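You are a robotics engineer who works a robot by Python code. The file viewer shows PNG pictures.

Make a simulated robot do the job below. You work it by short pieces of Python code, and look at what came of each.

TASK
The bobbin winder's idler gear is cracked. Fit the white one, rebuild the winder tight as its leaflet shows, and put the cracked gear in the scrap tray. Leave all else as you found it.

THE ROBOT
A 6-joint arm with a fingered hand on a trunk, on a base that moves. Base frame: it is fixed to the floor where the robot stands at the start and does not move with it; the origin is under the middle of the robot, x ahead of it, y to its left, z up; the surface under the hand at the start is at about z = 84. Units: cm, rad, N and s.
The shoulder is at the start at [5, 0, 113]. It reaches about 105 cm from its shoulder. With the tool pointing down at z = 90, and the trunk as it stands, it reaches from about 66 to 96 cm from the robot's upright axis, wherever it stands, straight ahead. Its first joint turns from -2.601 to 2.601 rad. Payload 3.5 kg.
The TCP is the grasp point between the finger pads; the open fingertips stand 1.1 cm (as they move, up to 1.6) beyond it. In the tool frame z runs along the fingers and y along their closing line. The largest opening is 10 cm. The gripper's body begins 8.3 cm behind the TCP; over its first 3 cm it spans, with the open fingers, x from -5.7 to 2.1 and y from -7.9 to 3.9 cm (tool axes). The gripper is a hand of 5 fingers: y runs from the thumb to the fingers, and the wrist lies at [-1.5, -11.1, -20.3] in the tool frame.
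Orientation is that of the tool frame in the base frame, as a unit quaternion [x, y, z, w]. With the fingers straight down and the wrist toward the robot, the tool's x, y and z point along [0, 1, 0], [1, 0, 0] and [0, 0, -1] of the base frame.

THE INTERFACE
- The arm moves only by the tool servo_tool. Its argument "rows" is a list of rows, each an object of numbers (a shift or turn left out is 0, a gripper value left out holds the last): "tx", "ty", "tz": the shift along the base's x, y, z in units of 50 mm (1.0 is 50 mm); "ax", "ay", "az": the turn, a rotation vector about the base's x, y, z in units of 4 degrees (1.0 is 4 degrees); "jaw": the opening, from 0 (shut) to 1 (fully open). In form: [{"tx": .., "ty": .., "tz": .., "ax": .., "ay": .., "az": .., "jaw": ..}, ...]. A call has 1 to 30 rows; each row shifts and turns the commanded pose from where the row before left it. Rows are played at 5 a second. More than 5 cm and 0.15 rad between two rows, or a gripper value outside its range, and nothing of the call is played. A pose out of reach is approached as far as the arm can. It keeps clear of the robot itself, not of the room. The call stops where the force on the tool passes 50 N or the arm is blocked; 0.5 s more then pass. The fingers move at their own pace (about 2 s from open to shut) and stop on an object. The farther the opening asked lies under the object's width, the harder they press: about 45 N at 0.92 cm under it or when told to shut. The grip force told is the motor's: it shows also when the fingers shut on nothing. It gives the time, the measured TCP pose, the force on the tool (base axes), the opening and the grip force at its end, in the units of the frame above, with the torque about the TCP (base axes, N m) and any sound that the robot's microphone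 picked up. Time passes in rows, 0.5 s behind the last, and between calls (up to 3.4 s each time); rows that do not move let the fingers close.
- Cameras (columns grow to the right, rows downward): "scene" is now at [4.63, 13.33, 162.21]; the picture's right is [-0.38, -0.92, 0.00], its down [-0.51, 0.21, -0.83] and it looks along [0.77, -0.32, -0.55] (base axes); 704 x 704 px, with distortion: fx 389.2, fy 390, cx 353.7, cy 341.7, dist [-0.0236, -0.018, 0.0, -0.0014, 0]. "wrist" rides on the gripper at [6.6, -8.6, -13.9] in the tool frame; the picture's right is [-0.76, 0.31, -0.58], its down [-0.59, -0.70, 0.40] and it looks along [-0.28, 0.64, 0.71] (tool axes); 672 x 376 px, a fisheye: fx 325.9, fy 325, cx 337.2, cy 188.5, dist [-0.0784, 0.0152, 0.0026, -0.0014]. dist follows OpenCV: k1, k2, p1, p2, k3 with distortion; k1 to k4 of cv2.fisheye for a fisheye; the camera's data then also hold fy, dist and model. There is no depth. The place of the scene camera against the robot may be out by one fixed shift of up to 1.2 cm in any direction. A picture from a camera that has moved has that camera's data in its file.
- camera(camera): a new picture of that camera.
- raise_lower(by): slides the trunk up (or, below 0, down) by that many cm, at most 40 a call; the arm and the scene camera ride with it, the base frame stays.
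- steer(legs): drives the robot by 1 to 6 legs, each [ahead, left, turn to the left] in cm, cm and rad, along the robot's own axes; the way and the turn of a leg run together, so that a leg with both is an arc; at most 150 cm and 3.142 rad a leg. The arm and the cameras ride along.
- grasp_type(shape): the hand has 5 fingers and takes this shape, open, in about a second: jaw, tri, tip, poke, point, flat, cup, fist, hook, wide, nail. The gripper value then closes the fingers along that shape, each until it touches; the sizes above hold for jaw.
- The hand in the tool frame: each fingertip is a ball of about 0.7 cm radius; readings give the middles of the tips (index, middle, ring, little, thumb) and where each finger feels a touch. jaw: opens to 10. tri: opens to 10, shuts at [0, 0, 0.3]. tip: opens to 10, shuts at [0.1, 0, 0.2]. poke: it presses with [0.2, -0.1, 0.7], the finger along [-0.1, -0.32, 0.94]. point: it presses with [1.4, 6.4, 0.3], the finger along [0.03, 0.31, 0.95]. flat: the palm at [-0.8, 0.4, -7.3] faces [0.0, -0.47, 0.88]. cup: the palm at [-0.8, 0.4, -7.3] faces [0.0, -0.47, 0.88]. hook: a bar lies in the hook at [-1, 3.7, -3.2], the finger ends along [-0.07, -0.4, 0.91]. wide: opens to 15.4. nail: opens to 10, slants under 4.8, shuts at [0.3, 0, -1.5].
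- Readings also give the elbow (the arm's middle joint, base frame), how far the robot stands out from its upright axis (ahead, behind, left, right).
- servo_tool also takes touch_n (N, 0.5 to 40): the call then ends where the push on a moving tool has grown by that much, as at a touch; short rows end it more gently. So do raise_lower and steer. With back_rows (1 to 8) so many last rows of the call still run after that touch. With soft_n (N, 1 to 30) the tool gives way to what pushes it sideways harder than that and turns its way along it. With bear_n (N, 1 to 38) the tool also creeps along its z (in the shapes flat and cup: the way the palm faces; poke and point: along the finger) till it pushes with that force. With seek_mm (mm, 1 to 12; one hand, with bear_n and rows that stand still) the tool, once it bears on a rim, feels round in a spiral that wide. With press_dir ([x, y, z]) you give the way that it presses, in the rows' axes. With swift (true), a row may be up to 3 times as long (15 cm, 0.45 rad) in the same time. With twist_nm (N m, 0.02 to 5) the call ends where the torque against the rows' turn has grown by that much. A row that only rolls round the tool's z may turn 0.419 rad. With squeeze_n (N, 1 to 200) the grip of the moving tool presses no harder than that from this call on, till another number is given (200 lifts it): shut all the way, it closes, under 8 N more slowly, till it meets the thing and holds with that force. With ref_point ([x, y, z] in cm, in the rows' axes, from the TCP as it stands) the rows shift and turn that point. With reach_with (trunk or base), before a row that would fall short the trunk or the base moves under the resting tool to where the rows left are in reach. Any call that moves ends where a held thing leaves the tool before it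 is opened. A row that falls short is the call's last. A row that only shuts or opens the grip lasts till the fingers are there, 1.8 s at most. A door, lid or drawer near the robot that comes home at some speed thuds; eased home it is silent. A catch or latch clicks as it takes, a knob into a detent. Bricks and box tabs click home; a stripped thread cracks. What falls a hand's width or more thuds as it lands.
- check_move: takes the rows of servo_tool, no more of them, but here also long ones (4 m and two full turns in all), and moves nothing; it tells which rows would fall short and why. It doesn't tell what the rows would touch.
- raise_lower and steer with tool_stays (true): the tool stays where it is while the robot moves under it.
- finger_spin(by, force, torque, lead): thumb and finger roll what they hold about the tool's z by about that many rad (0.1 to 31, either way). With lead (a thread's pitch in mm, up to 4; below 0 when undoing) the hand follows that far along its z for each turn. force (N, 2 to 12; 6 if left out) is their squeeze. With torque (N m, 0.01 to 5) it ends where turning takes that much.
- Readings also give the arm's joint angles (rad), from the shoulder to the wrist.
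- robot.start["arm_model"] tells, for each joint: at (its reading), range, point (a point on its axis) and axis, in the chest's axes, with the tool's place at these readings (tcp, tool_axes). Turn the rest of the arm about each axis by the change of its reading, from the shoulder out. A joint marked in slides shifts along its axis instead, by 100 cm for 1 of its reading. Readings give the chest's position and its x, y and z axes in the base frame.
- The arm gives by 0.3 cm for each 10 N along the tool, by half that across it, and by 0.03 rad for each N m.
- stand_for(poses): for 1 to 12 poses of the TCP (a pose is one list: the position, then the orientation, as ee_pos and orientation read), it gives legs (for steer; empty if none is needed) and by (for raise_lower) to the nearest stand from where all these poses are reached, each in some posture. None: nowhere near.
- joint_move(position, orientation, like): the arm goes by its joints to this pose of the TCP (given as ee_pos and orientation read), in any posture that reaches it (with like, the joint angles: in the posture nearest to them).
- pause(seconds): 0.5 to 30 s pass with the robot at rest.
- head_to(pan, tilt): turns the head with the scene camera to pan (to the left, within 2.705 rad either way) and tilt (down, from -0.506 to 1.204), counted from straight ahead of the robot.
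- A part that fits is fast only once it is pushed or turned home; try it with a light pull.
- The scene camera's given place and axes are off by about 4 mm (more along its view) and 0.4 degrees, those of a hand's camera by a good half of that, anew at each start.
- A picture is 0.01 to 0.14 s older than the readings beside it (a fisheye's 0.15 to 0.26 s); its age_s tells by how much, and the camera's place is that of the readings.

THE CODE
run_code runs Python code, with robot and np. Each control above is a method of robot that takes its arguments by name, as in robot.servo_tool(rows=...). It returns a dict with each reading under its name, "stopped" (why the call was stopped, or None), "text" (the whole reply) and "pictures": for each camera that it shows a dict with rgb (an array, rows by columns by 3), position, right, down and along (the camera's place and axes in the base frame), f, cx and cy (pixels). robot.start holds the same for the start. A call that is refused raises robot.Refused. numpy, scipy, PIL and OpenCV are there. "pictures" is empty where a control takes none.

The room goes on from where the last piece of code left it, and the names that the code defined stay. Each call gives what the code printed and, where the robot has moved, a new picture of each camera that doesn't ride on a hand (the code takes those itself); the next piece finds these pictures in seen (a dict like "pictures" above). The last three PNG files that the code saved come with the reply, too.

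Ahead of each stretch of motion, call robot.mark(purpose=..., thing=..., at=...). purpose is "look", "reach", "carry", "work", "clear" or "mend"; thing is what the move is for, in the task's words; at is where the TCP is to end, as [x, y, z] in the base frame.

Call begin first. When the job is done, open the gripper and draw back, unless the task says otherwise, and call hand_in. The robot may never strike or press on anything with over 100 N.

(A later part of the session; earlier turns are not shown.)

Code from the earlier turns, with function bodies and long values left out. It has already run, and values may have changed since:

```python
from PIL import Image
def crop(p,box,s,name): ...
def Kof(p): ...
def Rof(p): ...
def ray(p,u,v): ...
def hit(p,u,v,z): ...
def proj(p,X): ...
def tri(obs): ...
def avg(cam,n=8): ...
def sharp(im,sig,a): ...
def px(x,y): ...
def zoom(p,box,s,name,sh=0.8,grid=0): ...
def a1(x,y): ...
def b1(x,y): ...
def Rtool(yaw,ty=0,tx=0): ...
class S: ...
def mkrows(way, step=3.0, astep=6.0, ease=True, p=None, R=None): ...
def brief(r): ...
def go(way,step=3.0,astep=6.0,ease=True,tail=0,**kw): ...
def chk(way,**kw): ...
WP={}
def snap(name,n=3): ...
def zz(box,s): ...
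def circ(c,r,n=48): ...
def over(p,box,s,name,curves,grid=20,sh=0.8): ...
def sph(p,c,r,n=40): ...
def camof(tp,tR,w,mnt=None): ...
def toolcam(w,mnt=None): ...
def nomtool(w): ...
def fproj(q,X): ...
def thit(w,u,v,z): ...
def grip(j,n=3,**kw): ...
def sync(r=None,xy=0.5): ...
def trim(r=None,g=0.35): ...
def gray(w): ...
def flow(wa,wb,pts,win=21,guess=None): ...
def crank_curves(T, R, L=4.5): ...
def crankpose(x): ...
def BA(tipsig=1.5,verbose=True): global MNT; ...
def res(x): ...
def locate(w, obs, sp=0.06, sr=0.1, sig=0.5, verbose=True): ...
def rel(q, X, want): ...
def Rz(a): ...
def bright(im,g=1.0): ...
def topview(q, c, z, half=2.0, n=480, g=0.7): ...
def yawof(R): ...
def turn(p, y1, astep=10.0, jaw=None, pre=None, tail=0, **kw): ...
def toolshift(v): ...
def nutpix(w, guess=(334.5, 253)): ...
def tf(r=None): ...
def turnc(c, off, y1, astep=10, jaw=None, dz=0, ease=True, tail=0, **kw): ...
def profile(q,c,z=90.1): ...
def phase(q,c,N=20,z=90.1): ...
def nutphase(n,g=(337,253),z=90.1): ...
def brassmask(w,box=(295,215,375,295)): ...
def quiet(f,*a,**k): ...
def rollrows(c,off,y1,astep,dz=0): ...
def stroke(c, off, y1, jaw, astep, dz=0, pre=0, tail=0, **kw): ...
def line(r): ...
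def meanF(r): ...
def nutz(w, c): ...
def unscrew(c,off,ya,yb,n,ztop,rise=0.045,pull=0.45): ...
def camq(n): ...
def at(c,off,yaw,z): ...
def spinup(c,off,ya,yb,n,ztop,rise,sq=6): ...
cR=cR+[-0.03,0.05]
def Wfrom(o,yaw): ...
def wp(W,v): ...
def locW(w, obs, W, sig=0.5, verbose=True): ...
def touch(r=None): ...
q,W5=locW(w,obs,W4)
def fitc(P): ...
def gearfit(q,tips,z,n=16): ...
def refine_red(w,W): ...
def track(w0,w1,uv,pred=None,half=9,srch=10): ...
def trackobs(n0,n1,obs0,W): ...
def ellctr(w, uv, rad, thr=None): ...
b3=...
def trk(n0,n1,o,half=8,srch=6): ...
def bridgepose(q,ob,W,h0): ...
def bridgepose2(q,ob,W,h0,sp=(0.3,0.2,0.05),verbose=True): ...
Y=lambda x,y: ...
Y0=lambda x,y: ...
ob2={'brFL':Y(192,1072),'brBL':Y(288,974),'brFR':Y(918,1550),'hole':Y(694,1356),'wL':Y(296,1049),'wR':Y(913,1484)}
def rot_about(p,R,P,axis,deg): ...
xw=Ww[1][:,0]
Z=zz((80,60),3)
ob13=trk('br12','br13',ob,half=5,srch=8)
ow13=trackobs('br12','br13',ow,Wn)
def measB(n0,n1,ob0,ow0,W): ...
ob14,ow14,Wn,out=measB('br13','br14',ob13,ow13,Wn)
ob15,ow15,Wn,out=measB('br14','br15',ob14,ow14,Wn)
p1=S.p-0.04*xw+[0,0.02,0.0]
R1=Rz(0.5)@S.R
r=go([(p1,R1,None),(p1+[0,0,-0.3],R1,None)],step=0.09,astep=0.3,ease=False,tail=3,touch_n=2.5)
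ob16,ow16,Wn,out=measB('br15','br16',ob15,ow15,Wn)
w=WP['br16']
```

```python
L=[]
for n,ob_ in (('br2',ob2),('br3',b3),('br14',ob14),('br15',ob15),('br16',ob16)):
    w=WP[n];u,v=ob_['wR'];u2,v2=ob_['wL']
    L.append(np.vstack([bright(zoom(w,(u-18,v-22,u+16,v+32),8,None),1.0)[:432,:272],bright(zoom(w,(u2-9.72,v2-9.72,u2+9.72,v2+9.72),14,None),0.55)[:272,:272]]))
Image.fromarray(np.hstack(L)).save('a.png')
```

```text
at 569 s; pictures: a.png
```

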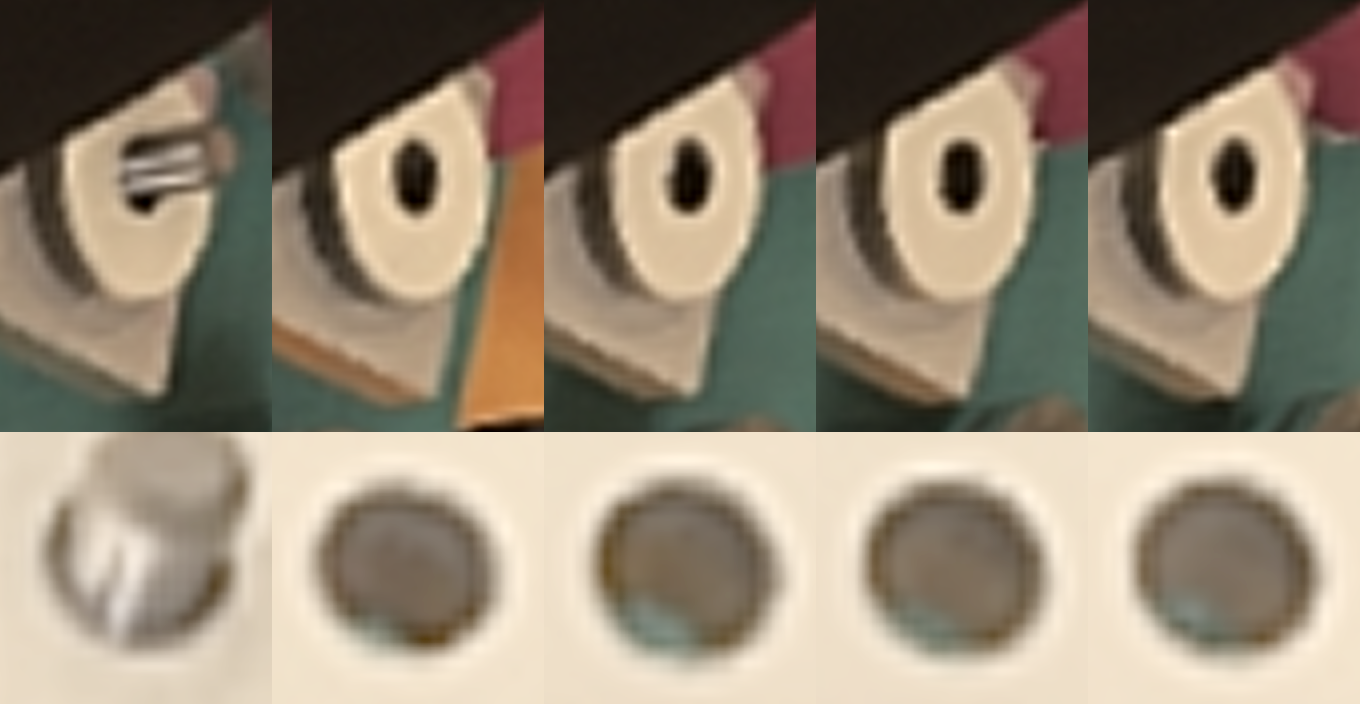

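```python
p1=S.p-0.02*xw+[0,0.0,0.12];R1=Rz(1.0)@S.R
r=go([(p1,R1,None)],step=0.09,astep=0.3,ease=False,tail=3,touch_n=2.5)
print(r['fingertips'])
ob17,ow17,Wn,out=measB('br16','br17',ob16,ow16,Wn)
def zw(n,ob_):
    w=WP[n];u,v=ob_['wR'];u2,v2=ob_['wL']
    return np.vstack([bright(zoom(w,(u-18,v-22,u+16,v+32),8,None),1.0)[:432,:272],bright(zoom(w,(u2-9.72,v2-9.72,u2+9.72,v2+9.72),14,None),0.55)[:272,:272]])
Image.fromarray(np.hstack([zw('br16',ob16),zw('br17',ob17)])).save('b.png')
```

```text
t 570.4 pos [84.2, -38.36, 90.22] d [0.05 0.05 0.  ] drot [ 0.01 -0.01 -0.49] F [-0.1, -0.2, -0.4] T [0.01, -0.01, 0.0] gap 2.45 gf 10.1 stop None
   > mean force: [0.1, -0.03, -1.37]
   > touch: [[0.95, 1.3, 0.4], [-0.98, 1.3, 0.42], -, -, [-0.14, -1.89, 0.31]]
   > joints allow a turn about the tool's z of: [1.92, -1.396]
[[0.78, 1.72, 0.37], [-1.03, 1.76, 0.42], [-2.33, -1.97, -5.43], [-3.2, -1.62, -6.29], [-0.08, -2.38, 0.28]]
winder [ 83.71 -39.84] yaw -6.55 dz 0.06 [-0.08  0.07] res [ 0.3   0.3  -0.28  0.48  0.14  0.15  0.01 -0.69]
e [-0.04 -0.02  0.06] [-0.31 -1.52  0.26] res [-0.25 -0.21  0.08  0.4  -0.25  0.14  0.35 -0.29]
    holeL [-0.07 -0.03 89.55]
    big [-0.05 -0.03 89.57]
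    spin [-0.01 -0.03 89.62]
    holeR [ 0.02 -0.03 89.65]
    wL on bridge [0.06 0.03 0.  ]
    wR on bridge [ 0.1  -0.26 -0.  ]
at 570 s; pictures: scene, a.png, b.png
```

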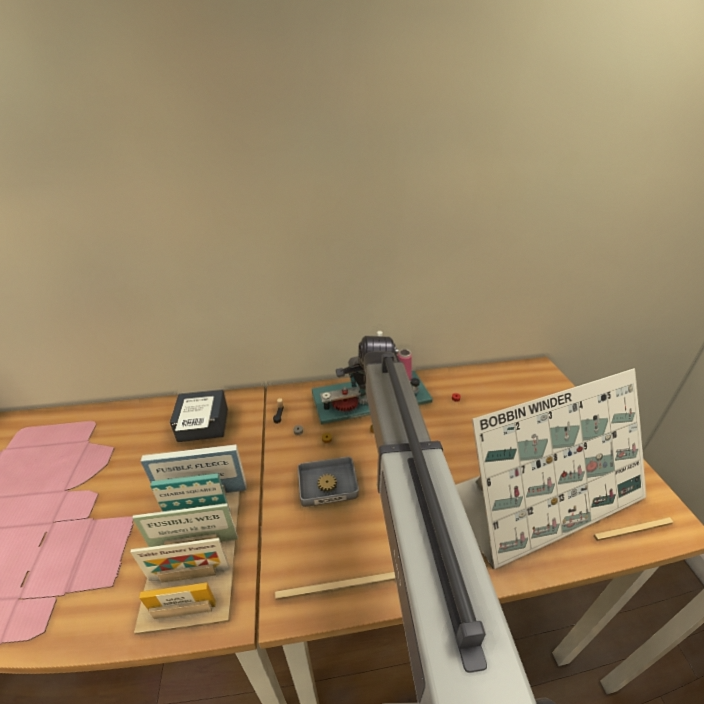

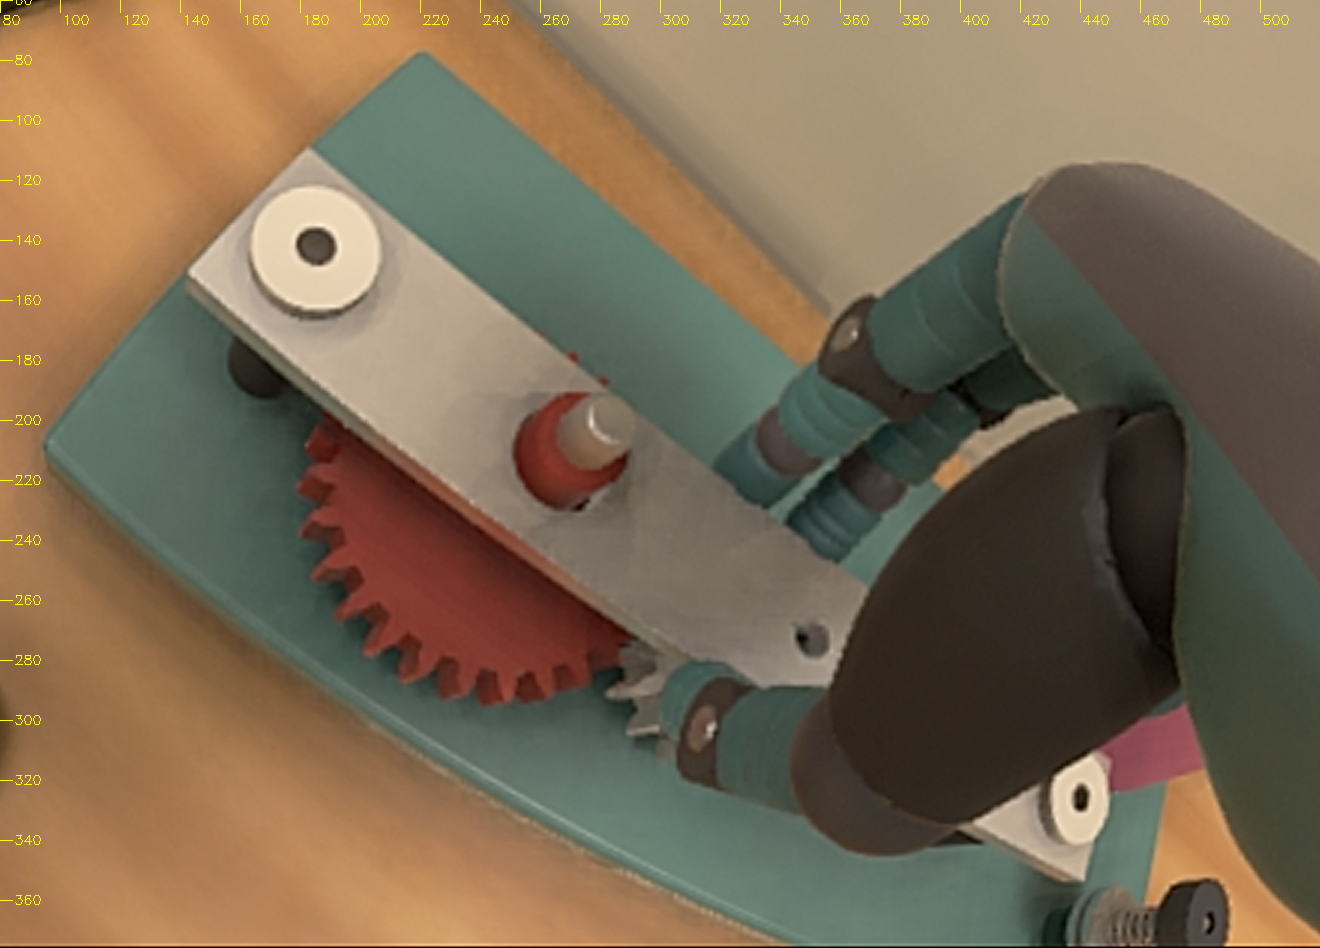

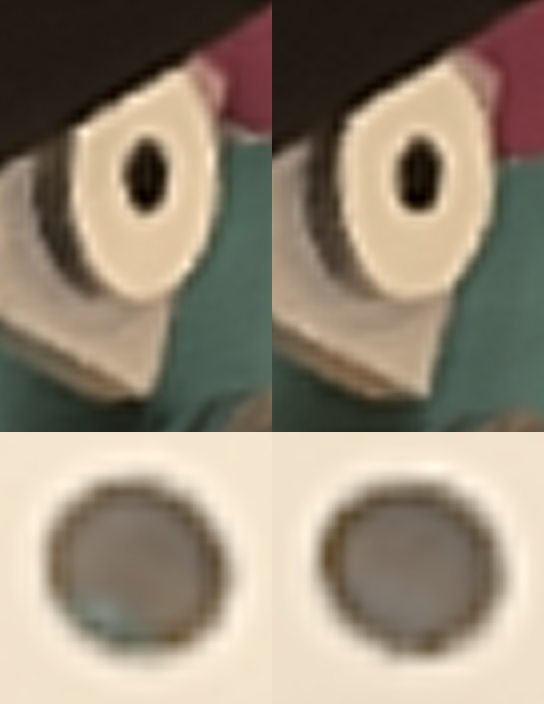

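```python
r=go([(S.p+[0,0.02,-0.75],None,None)],step=0.1,ease=False,tail=3,touch_n=2.5)
print(r['fingertips'])
w=snap('br18',4)
Image.fromarray(bright(zoom(w,(80,60,520,376),3,None,grid=20),0.8)).save('a.png')
Image.fromarray(np.hstack([zw('br17',ob17),zw('br18',ob17)])).save('b.png')
```

```text
t 572.8 pos [84.23, -38.33, 89.51] d [0.08 0.06 0.04] drot [ 0.01 -0.01 -0.33] F [-0.9, 1.3, -1.0] T [-0.02, 0.0, 0.0] gap 2.45 gf 10.1 stop None
   > mean force: [0.08, 0.35, -1.41]
   > touch: [[0.9, 1.29, 0.36], [-1.03, 1.31, 0.38], -, -, [-0.09, -1.88, 0.41]]
   > joints allow a turn about the tool's z of: [1.92, -1.396]
[[0.78, 1.72, 0.37], [-1.03, 1.76, 0.42], [-2.33, -1.97, -5.43], [-3.2, -1.62, -6.29], [-0.08, -2.38, 0.28]]
at 573 s; pictures: scene, a.png, b.png
```

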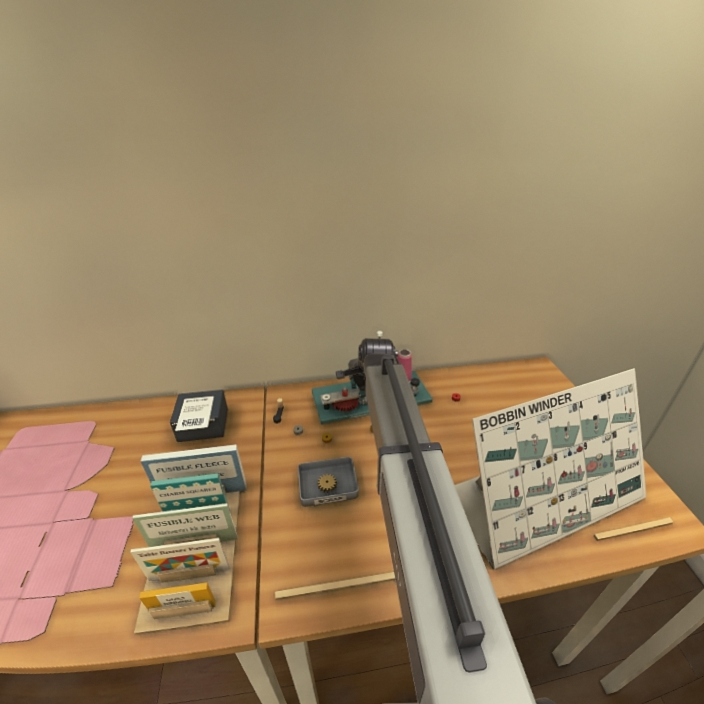

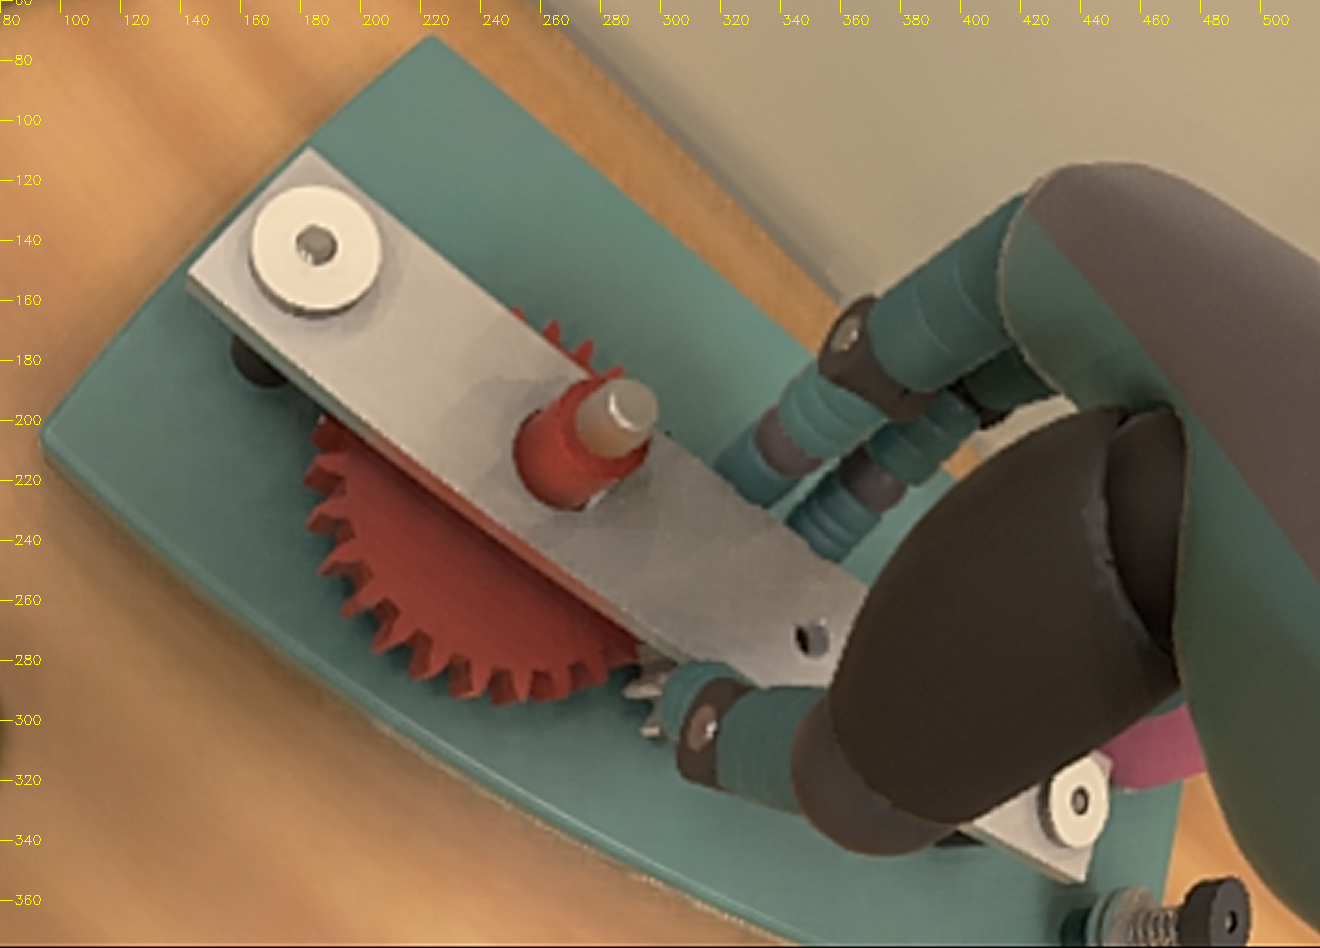

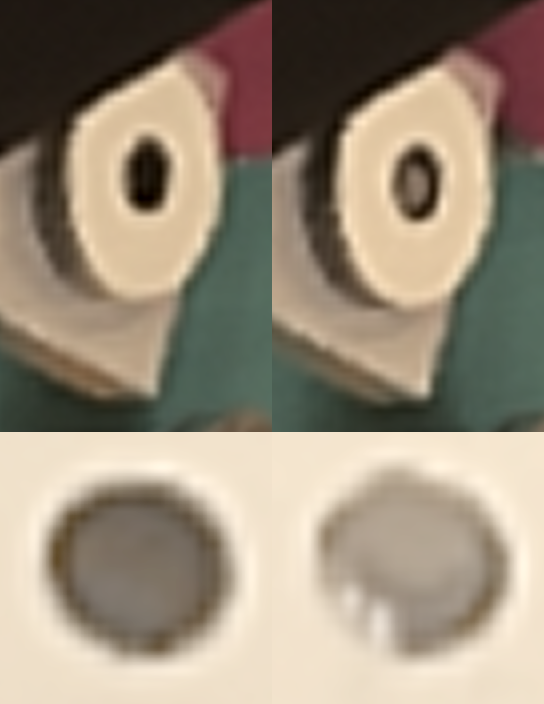

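```python
r=go([(np.array([S.p[0],S.p[1],88.3]),None,None)],step=0.15,ease=False,tail=2,touch_n=2.5)
print(r['fingertips'])
w=snap('br19',4);w['free']=False
Image.fromarray(bright(zoom(w,(80,60,520,376),3,None,grid=20),0.8)).save('a.png')
```

```text
t 574.9 pos [84.27, -38.3, 88.7] d [0.12 0.09 0.4 ] drot [ 0.01 -0.01 -0.17] F [-0.2, 0.0, 0.5] T [-0.03, 0.03, -0.05] gap 2.43 gf 10.1 stop stopped in row 8: the force on the tool changed by as much as was asked; the commanded pose now lies on the row's line, as far along as the tool got
   > touch: [[0.88, 1.33, 0.43], [-0.75, 1.33, 0.4], -, -, [-0.01, -1.88, 0.3]]
   > joints allow a turn about the tool's z of: [1.92, -1.396]
   > stopped in row 8: the force on the tool changed by as much as was asked; the commanded pose now lies on the row's line, as far along as the tool got
[[0.87, 1.79, 0.35], [-0.84, 1.81, 0.35], [-2.33, -1.97, -5.43], [-3.2, -1.62, -6.29], [0.01, -2.43, 0.28]]
at 575 s; pictures: scene, a.png
```

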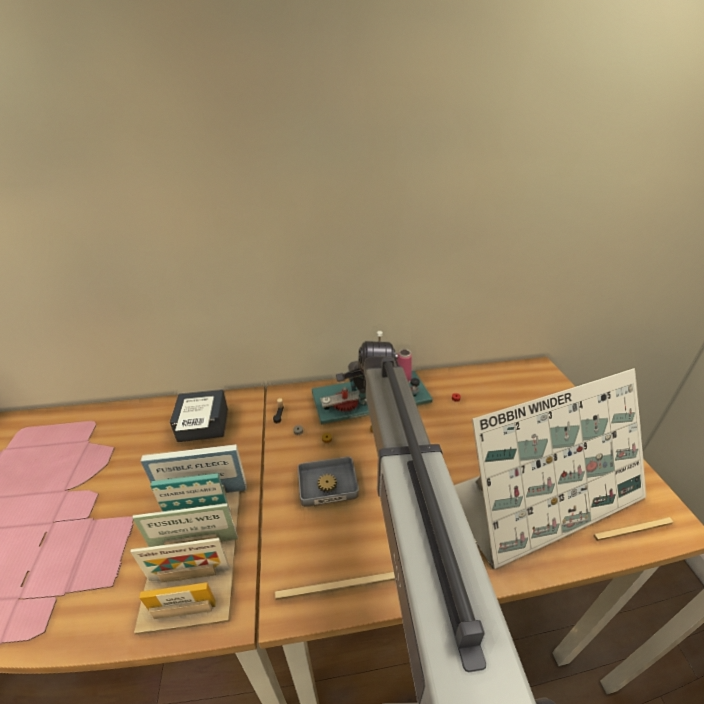

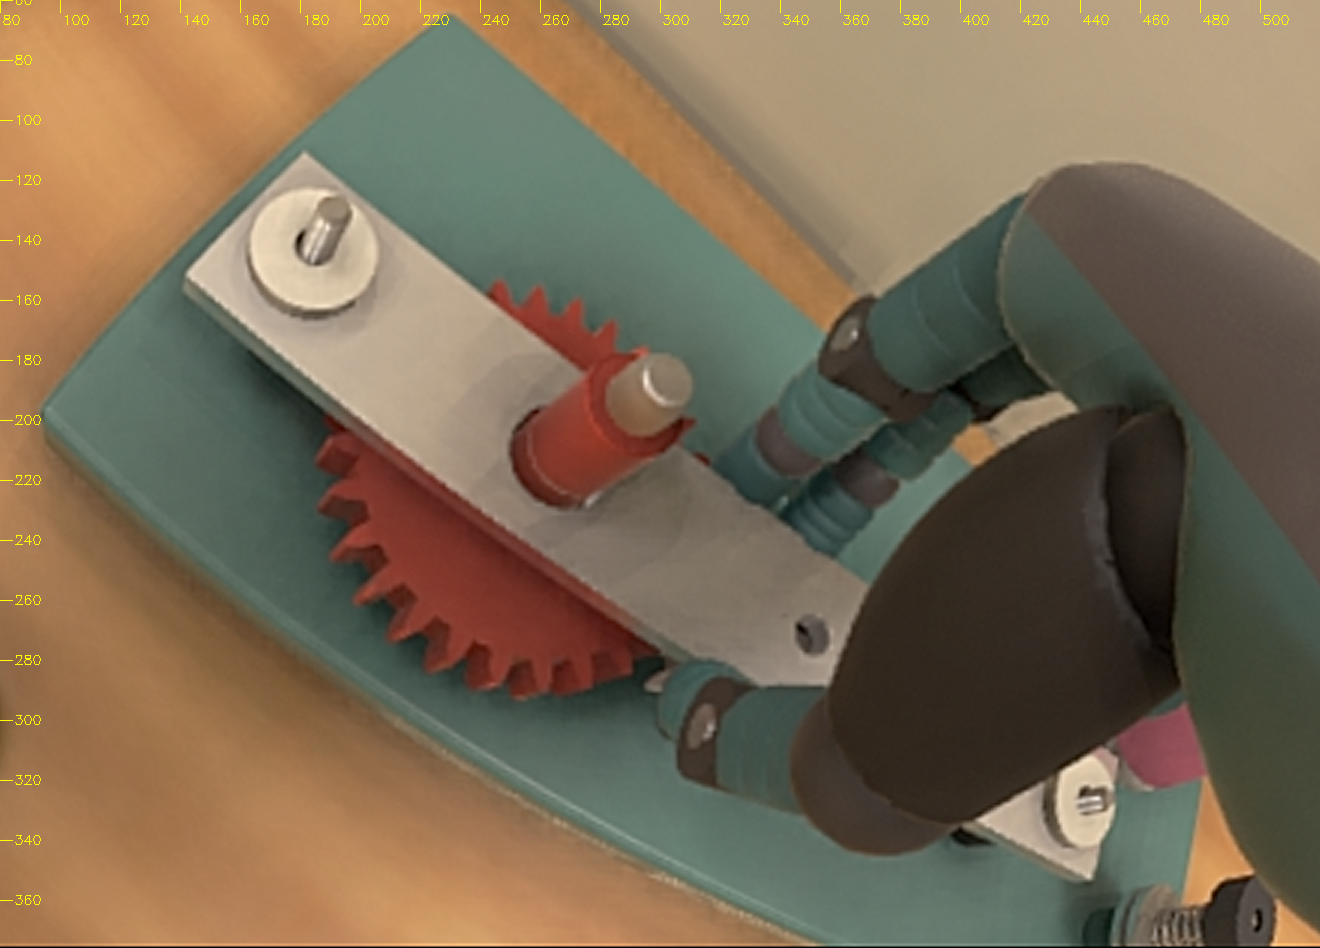

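```python
S.p[2]=88.7
ob19=trk('br17','br19',{k:ob17[k] for k in ('brFL','brBL','brFR','hole')},half=4,srch=6)
print(ob19)
ob19={'brFL':Z(184,275),'brBL':Z(304,151),'brFR':Z(1092,879),'hole':Z(812,634)}
ow19={'BL':Z(451,13),'FL':Z(42,413),'ten':Z(1256,917),'rshaft':Z(666,381)}
q,Wn=locW(w,ow19,W5);e,out=bridgepose2(q,ob19,Wn,q['tp'][2]-88.47,sp=(0.2,0.2,0.03))
Image.fromarray(np.hstack([bright(zoom(WP['br1'],(390,290,470,370),8,None,grid=10),0.7),bright(zoom(w,(390,290,470,370),8,None,grid=10),0.7)])).save('a.png')
Image.fromarray(np.hstack([bright(zoom(WP['br1'],(240,180,370,290),5,None,grid=10),0.7),bright(zoom(w,(240,180,370,290),5,None,grid=10),0.7)])).save('b.png')
r=robot.pause(seconds=0.6);print(meanF(r),r['wrist_torque'])
```

```text
brBL weak 0.7948591113090515
{'brFL': (141.7, 151.25), 'brBL': (181.95, 110.25), 'brFR': (443.85, 352.85), 'hole': (349.9166666666667, 270.25)}
winder [ 83.72 -39.83] yaw -6.90 dz 0.04 [-0.05  0.12] res [-0.42  0.5  -0.03  0.06  0.13  0.28  0.27 -0.45]
e [-0.02  0.08  0.12] [-1.76 -1.85  0.68] res [-0.2  -0.19  0.26  0.16  0.09 -0.26 -0.16  0.27]
    holeL [-0.11  0.05 87.84]
    big [-0.05  0.06 88.  ]
    spin [ 0.05  0.06 88.27]
    holeR [ 0.11  0.07 88.42]
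[-0.5   0.28 -0.24] [-0.01, 0.04, -0.07]
at 576 s; pictures: scene, a.png, b.png
```

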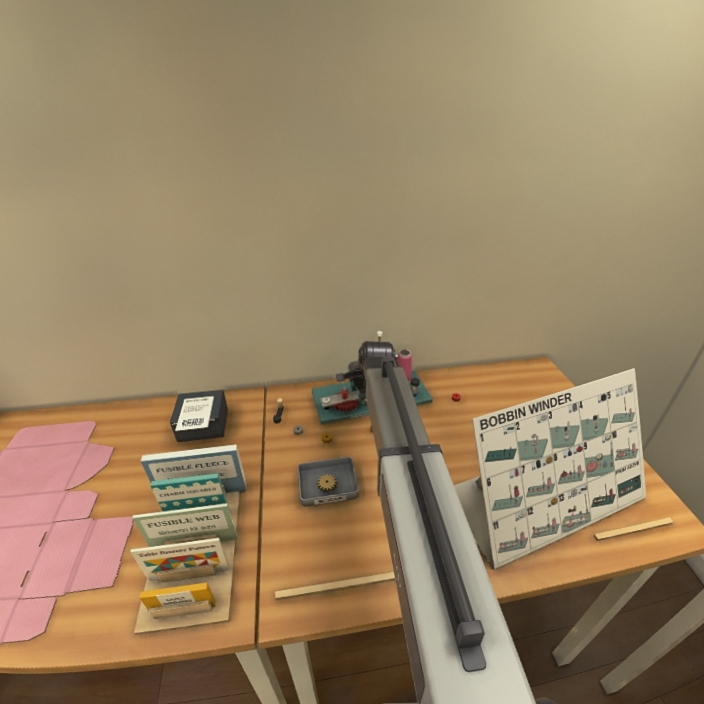

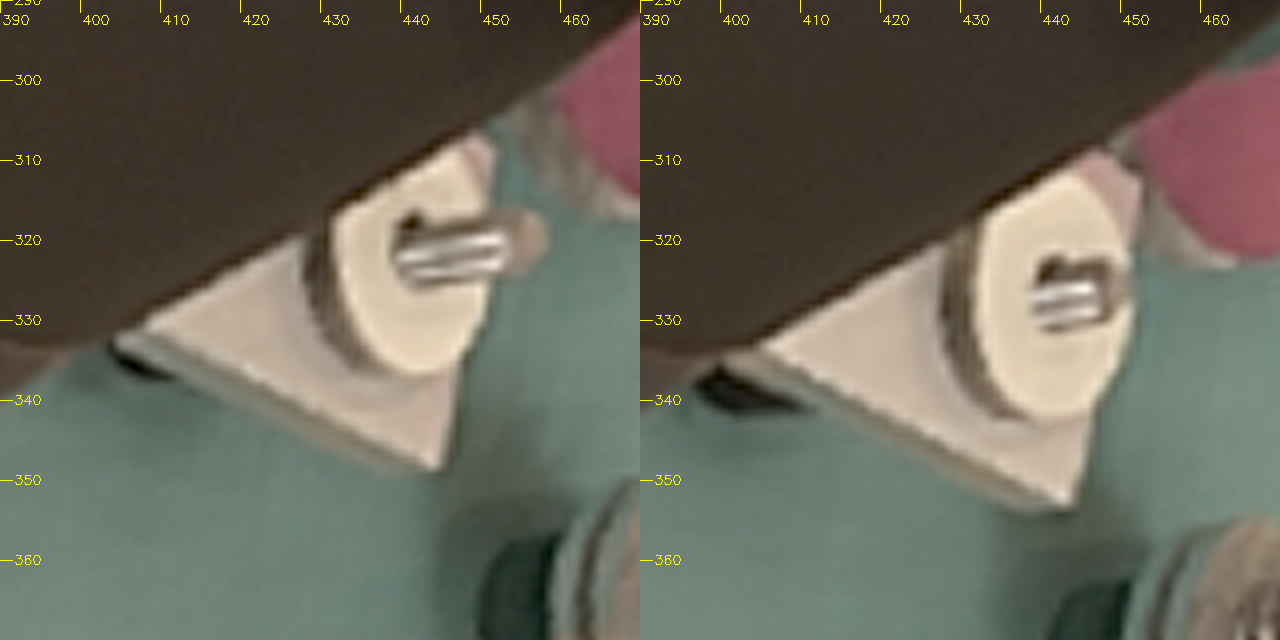

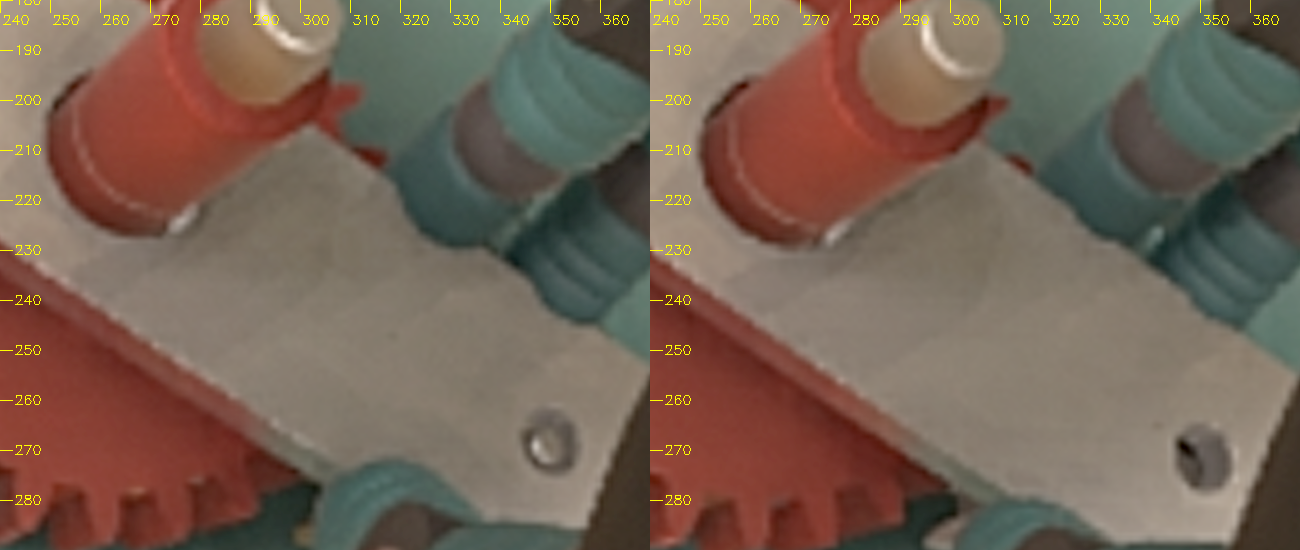

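```python
p1=S.p-0.13*xw+[0,-0.1,0.0];R1=Rz(-0.8)@S.R
r=go([(p1,R1,None),(p1+[0,0,-0.01],R1,None),(p1+[0,0,-0.35],R1,None)],step=0.07,astep=0.3,ease=False,tail=2,touch_n=3.0)
print(r['fingertips'])
w=snap('br20',4);w['free']=False
Image.fromarray(bright(zoom(w,(80,60,520,376),3,None,grid=20),0.8)).save('a.png')
```

```text
t 577.7 pos [84.17, -38.38, 88.46] d [0.15 0.09 0.11] drot [-0.14  0.15 -0.18] F [0.3, 0.0, -0.1] T [-0.03, -0.04, 0.0] gap 2.7 gf 10.1 stop None
   > mean force: [1.44, 0.25, 0.52]
   > touch: [[0.92, 1.44, 0.41], [-0.73, 1.56, 0.54], -, -, [-0.03, -1.84, 0.25]]
   > joints allow a turn about the tool's z of: [1.92, -1.396]
[[0.83, 1.88, 0.29], [-0.84, 1.81, 0.35], [-2.33, -1.97, -5.43], [-3.2, -1.62, -6.29], [0.01, -2.43, 0.28]]
at 578 s; pictures: scene, a.png
```

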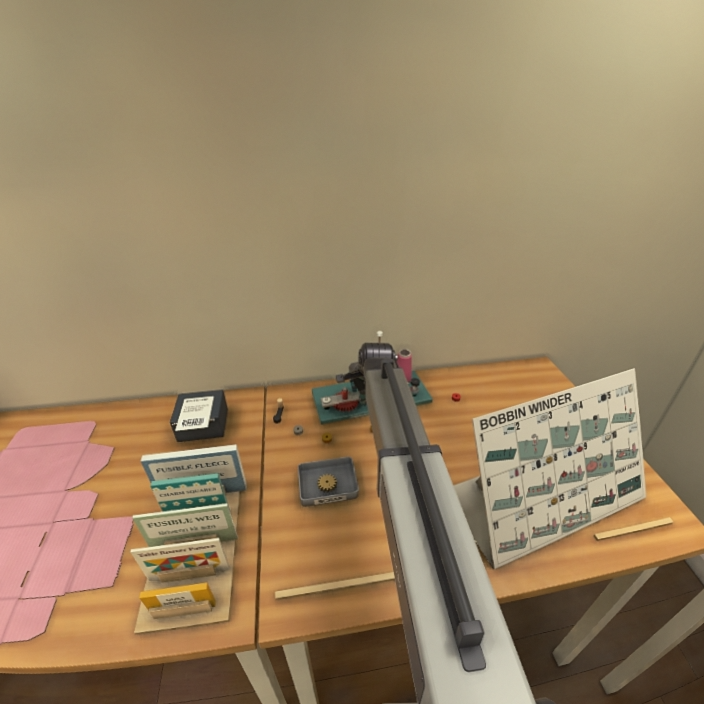

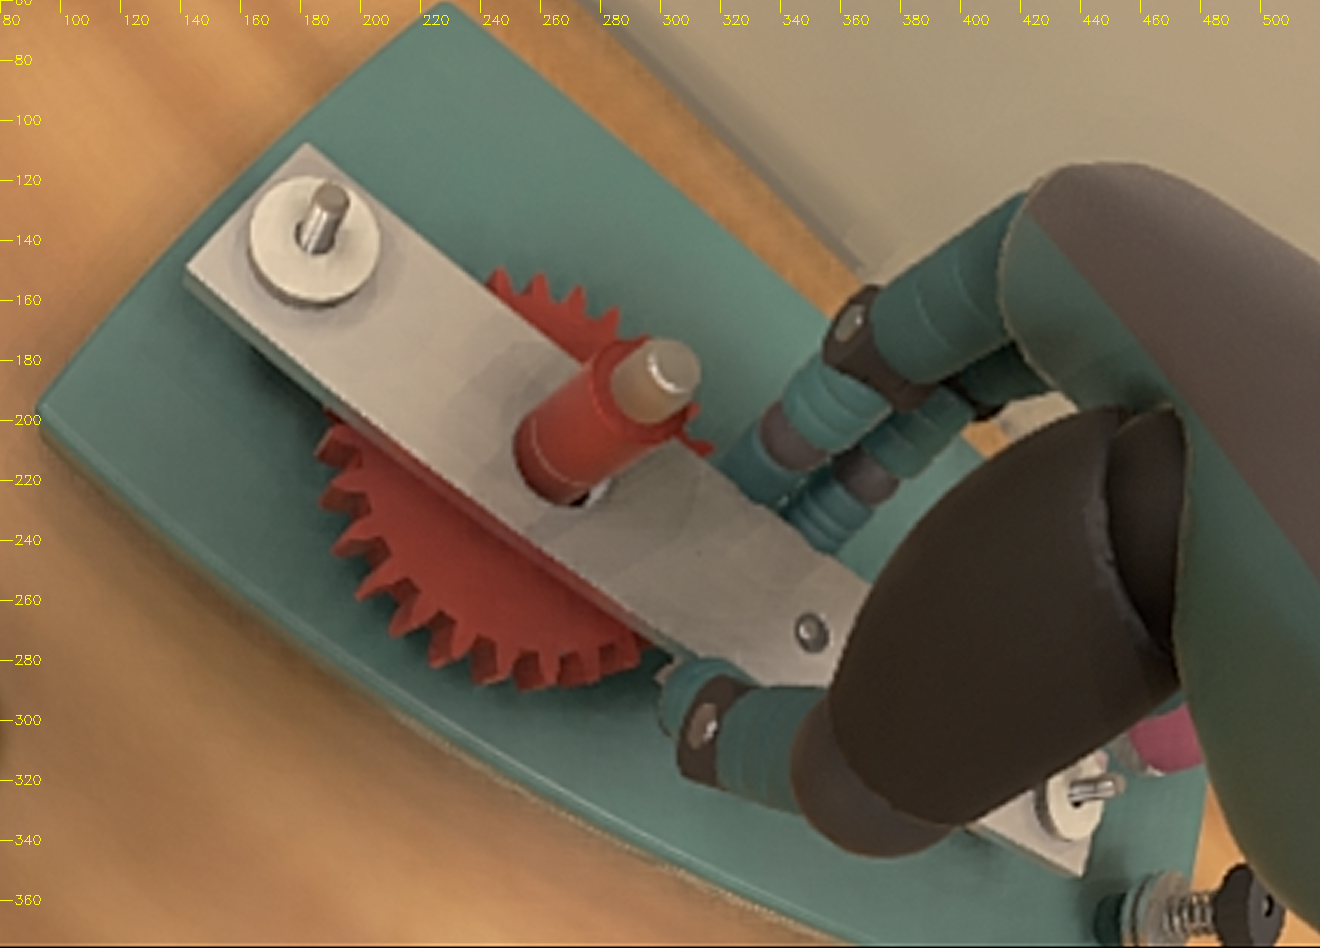

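```python
robot.mark(purpose="clear",thing="bridge",at=[80.0,-38.5,92.5])
S.p=S.p+[0.08,0,0.08]
r=grip(0.46,n=0)
r=go([(S.p+[0,0,2.6],None,None),(np.array([79.0,-38.5,92.5]),Rtool(-10,-1),0.42)],step=2.0,tail=3)
w=snap('br21',4)
Image.fromarray(bright(zoom(w,(0,0,672,376),2,None,grid=50),0.8)).save('a.png')
a=bright(zoom(WP['preb'],(170,90,400,280),3,None,grid=20),0.8);b=bright(zoom(w,(170,90,400,280),3,None,grid=20),0.8)
Image.fromarray(np.hstack([a,b])).save('b.png')
```

```text
t 579.2 pos [84.03, -38.57, 88.38] d [-0.07 -0.1  -0.05] drot [-0.06  0.22 -0.18] F [-0.7, -0.2, 0.0] T [0.0, 0.0, 0.03] gap 4.75 gf 0.1 stop None
   > mean force: [0.28, -0.15, 0.76]
   > joints allow a turn about the tool's z of: [1.92, -1.396]
[[0.95, 2.93, 0.28], [-0.94, 3.04, 0.29], [-2.42, -1.79, -4.19], [-3.28, -1.71, -5.35], [-0.05, -3.03, 0.3]]
t 581.2 pos [78.94, -38.53, 92.44] d [-0.06 -0.03 -0.06] drot [-0.1   0.41 -0.3 ] F [0.1, -0.1, -0.1] T [-0.01, 0.0, -0.02] gap 4.24 gf 0.0 stop None
   > mean force: [-0.4, 0.12, -0.05]
   > joints allow a turn about the tool's z of: [2.269, -1.92]
at 581 s; pictures: scene, a.png, b.png
```

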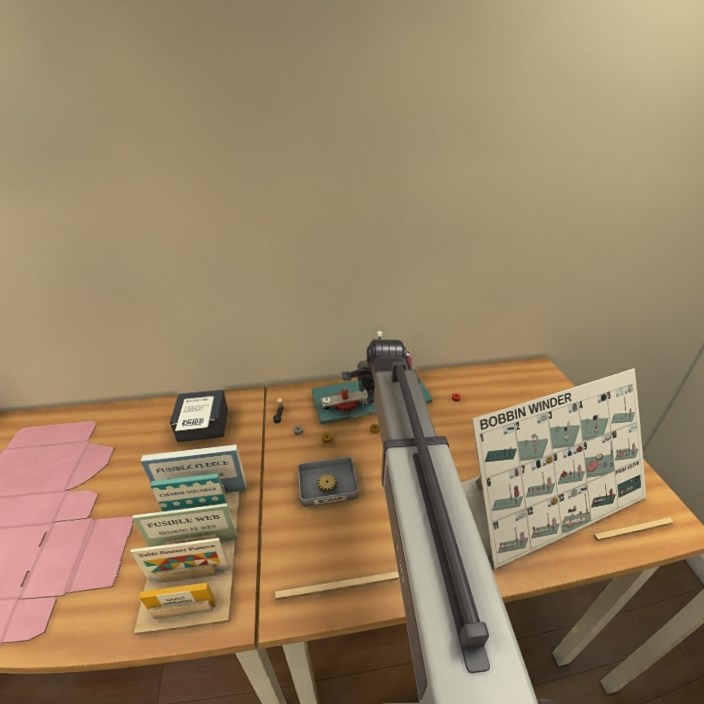

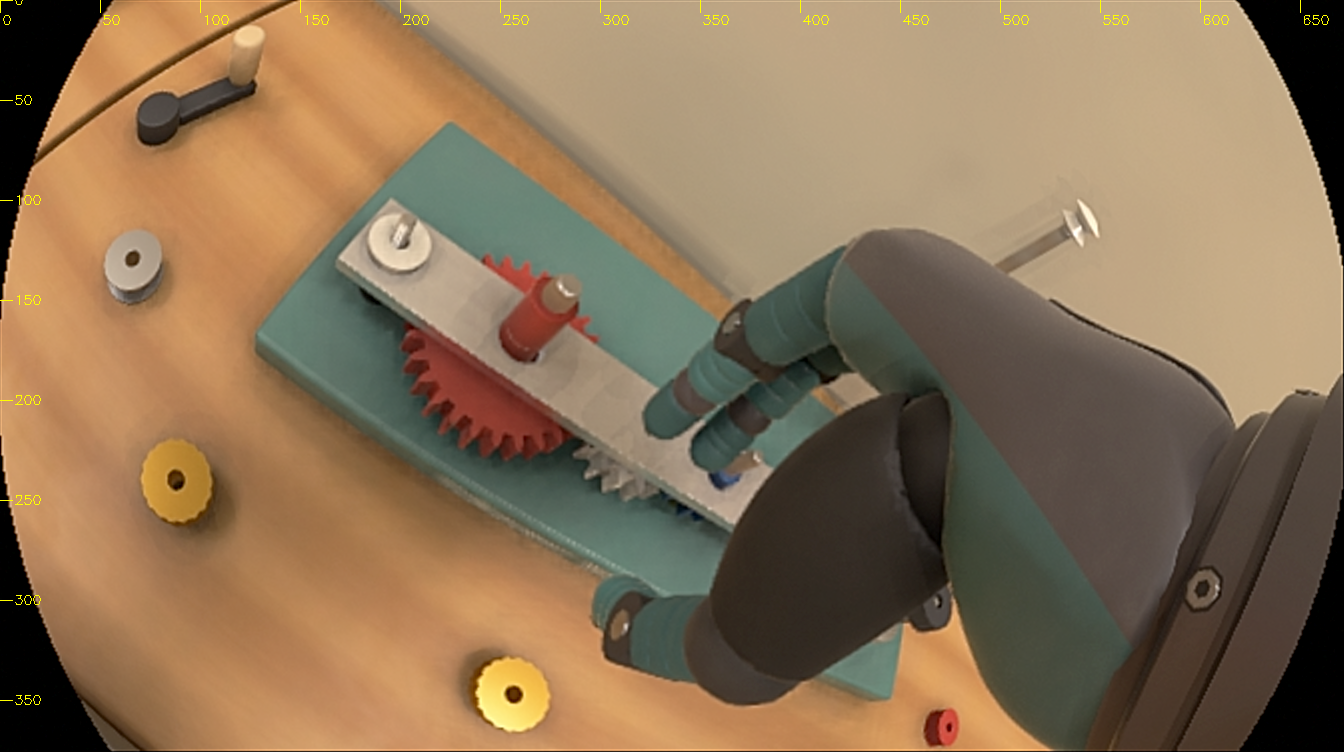

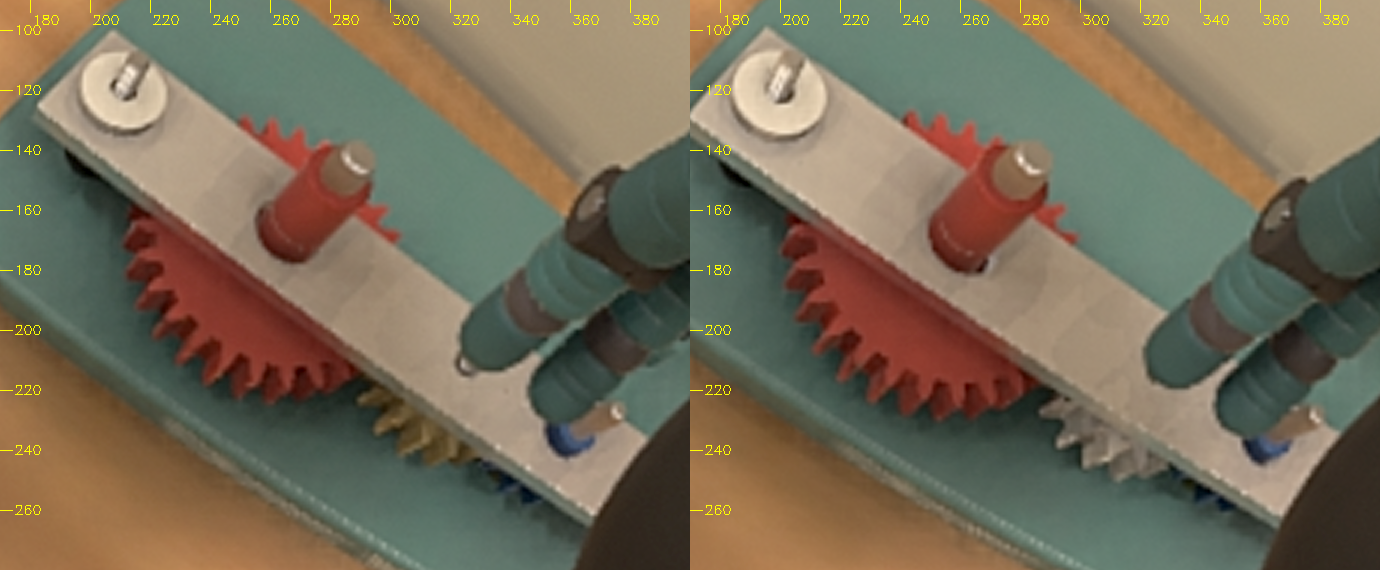

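```python
q=camq('br21')
nR=hit(q,256.8,347.0,85.33)[:2];nL=hit(q,88.0,239.7,85.33)[:2];print(nR,nL)
nR=(nR+np.array([73.5,-38.52]))/2
OFF=(-0.06,0.0)
pn,Rn=at(nR,OFF,-12,85.15)
robot.mark(purpose="reach",thing="right thumb nut",at=pn.tolist())
r=go([(pn+[0.8,0,4.6],Rn,0.40),(pn+[0,0,2.6],Rn,None),(pn+[0,0,1.3],Rn,None)],step=2.2)
r=go([(pn,Rn,None)],step=0.4,ease=False,tail=2,touch_n=2.0)
w=snap('p0',3);q=camq('p0')
uv=nutpix(w,(336.5,253)) 
Image.fromarray(over(q,(280,190,400,320),7,None,[circ([nR[0],nR[1],85.33],1.3),np.array([[nR[0],nR[1],85.33]])])).save('a.png')
```

```text
[ 73.5  -38.59] [ 75.26 -25.6 ]
t 582.8 pos [73.36, -38.45, 86.46] d [-0.15  0.05  0.01] drot [ 0.28  0.38 -0.09] F [0.7, 0.3, 0.3] T [-0.01, 0.0, 0.01] gap 4.06 gf 0.0 stop None
   > joints allow a turn about the tool's z of: [2.443, -2.269]
t 584.8 pos [73.49, -38.51, 85.28] d [-0.02 -0.01  0.13] drot [ 0.18  0.14 -0.09] F [-0.4, -0.2, 1.8] T [-0.01, -0.06, -0.05] gap 3.93 gf 0.0 stop stopped in row 6: the force on the tool changed by as much as was asked; the commanded pose now lies on the row's line, as far along as the tool got
   > mean force: [0.45, 0.05, 1.92]
   > touch: [-, [-1.25, 2.83, 1.22], -, -, -]
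   > joints allow a turn about the tool's z of: [2.443, -2.269]
   > stopped in row 6: the force on the tool changed by as much as was asked; the commanded pose now lies on the row's line, as far along as the tool got
at 585 s; pictures: scene, a.png
```

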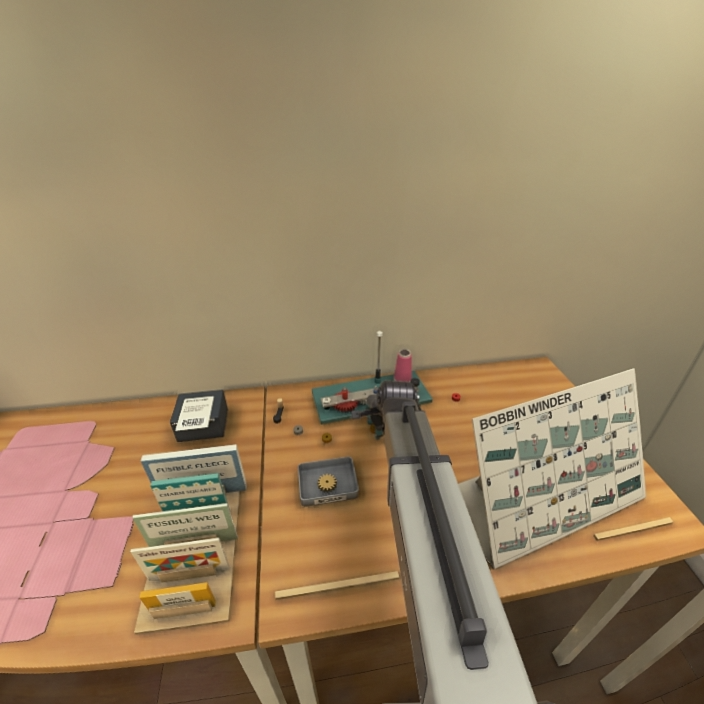

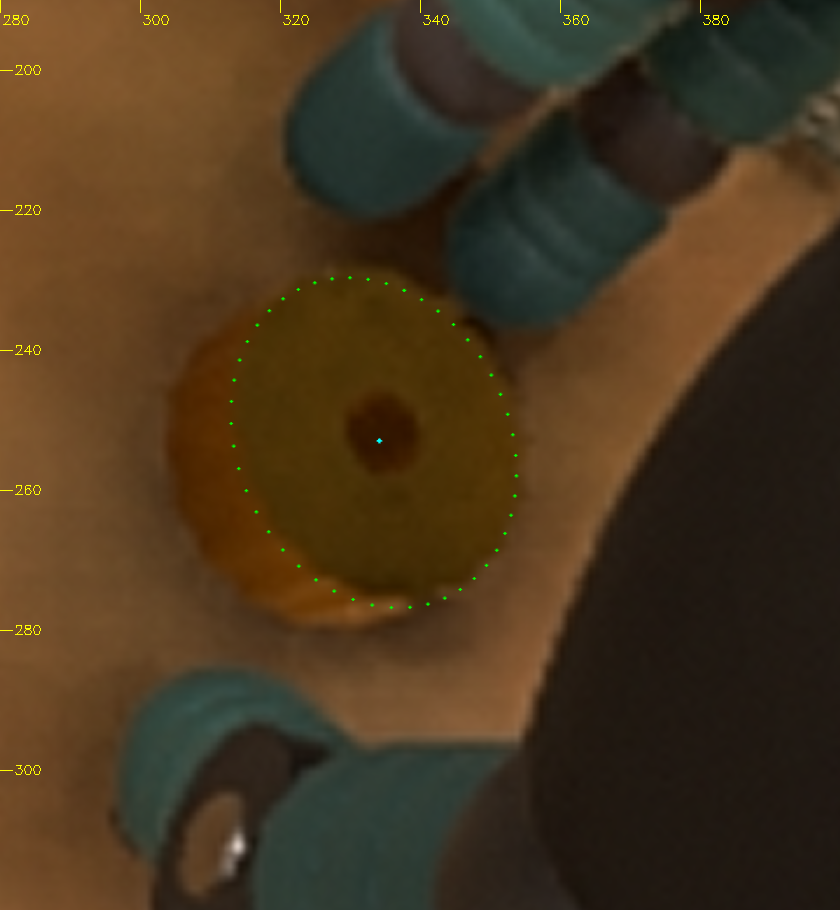

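```python
S.p[2]=85.24
r=robot.servo_tool(rows=[dict(tz=0.016),dict(jaw=0.0),dict(tx=0.0)],squeeze_n=6);S.p[2]+=0.08;S.jaw=0.0;S.last=r;brief(r)
w=snap('p1',3)
assert 1.7<r['finger_gap']<2.5
ps,Rs_=at(cR,OFF,-12,91.75)
robot.mark(purpose="carry",thing="right thumb nut",at=[ps[0],ps[1],90.4])
r=go([(S.p+[0,0,2.5],None,None),(np.array([76.0,-41.5,92.0]),None,None),(ps+[-1.5,1.0,0.9],None,None),(ps,Rs_,None)],step=2.4,tail=3)
w=snap('p2',4)
Image.fromarray(bright(zoom(w,(0,0,672,376),2,None,grid=50),0.8)).save('a.png')
Image.fromarray(np.hstack([bright(zoom(WP['p1'],(270,200,380,310),6,None,grid=10),0.6),bright(zoom(w,(270,200,380,310),6,None,grid=10),0.8)])).save('b.png')
```

```text
t 586.5 pos [73.46, -38.51, 85.27] d [-0.05 -0.01 -0.05] drot [ 0.36  0.29 -0.02] F [0.2, -0.5, -0.2] T [0.0, 0.02, 0.01] gap 1.99 gf 4.3 stop None
   > mean force: [0.34, 0.13, 0.56]
   > touch: [[0.51, 0.95, 0.3], [-0.74, 0.97, 0.47], -, -, [-0.06, -1.41, 0.37]]
   > joints allow a turn about the tool's z of: [2.443, -2.269]
t 589.1 pos [82.62, -47.54, 91.74] d [-0.06 -0.01 -0.01] drot [ 0.36  0.29 -0.02] F [-0.6, 0.1, -1.4] T [0.0, -0.01, -0.01] gap 1.89 gf 4.6 stop None
   > mean force: [0.15, -0.16, -0.83]
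   > touch: [[0.61, 0.78, 0.27], [-0.78, 0.98, 0.38], -, -, [-0.2, -1.44, 0.26]]
   > joints allow a turn about the tool's z of: [1.745, -1.222]
at 589 s; pictures: scene, a.png, b.png
```

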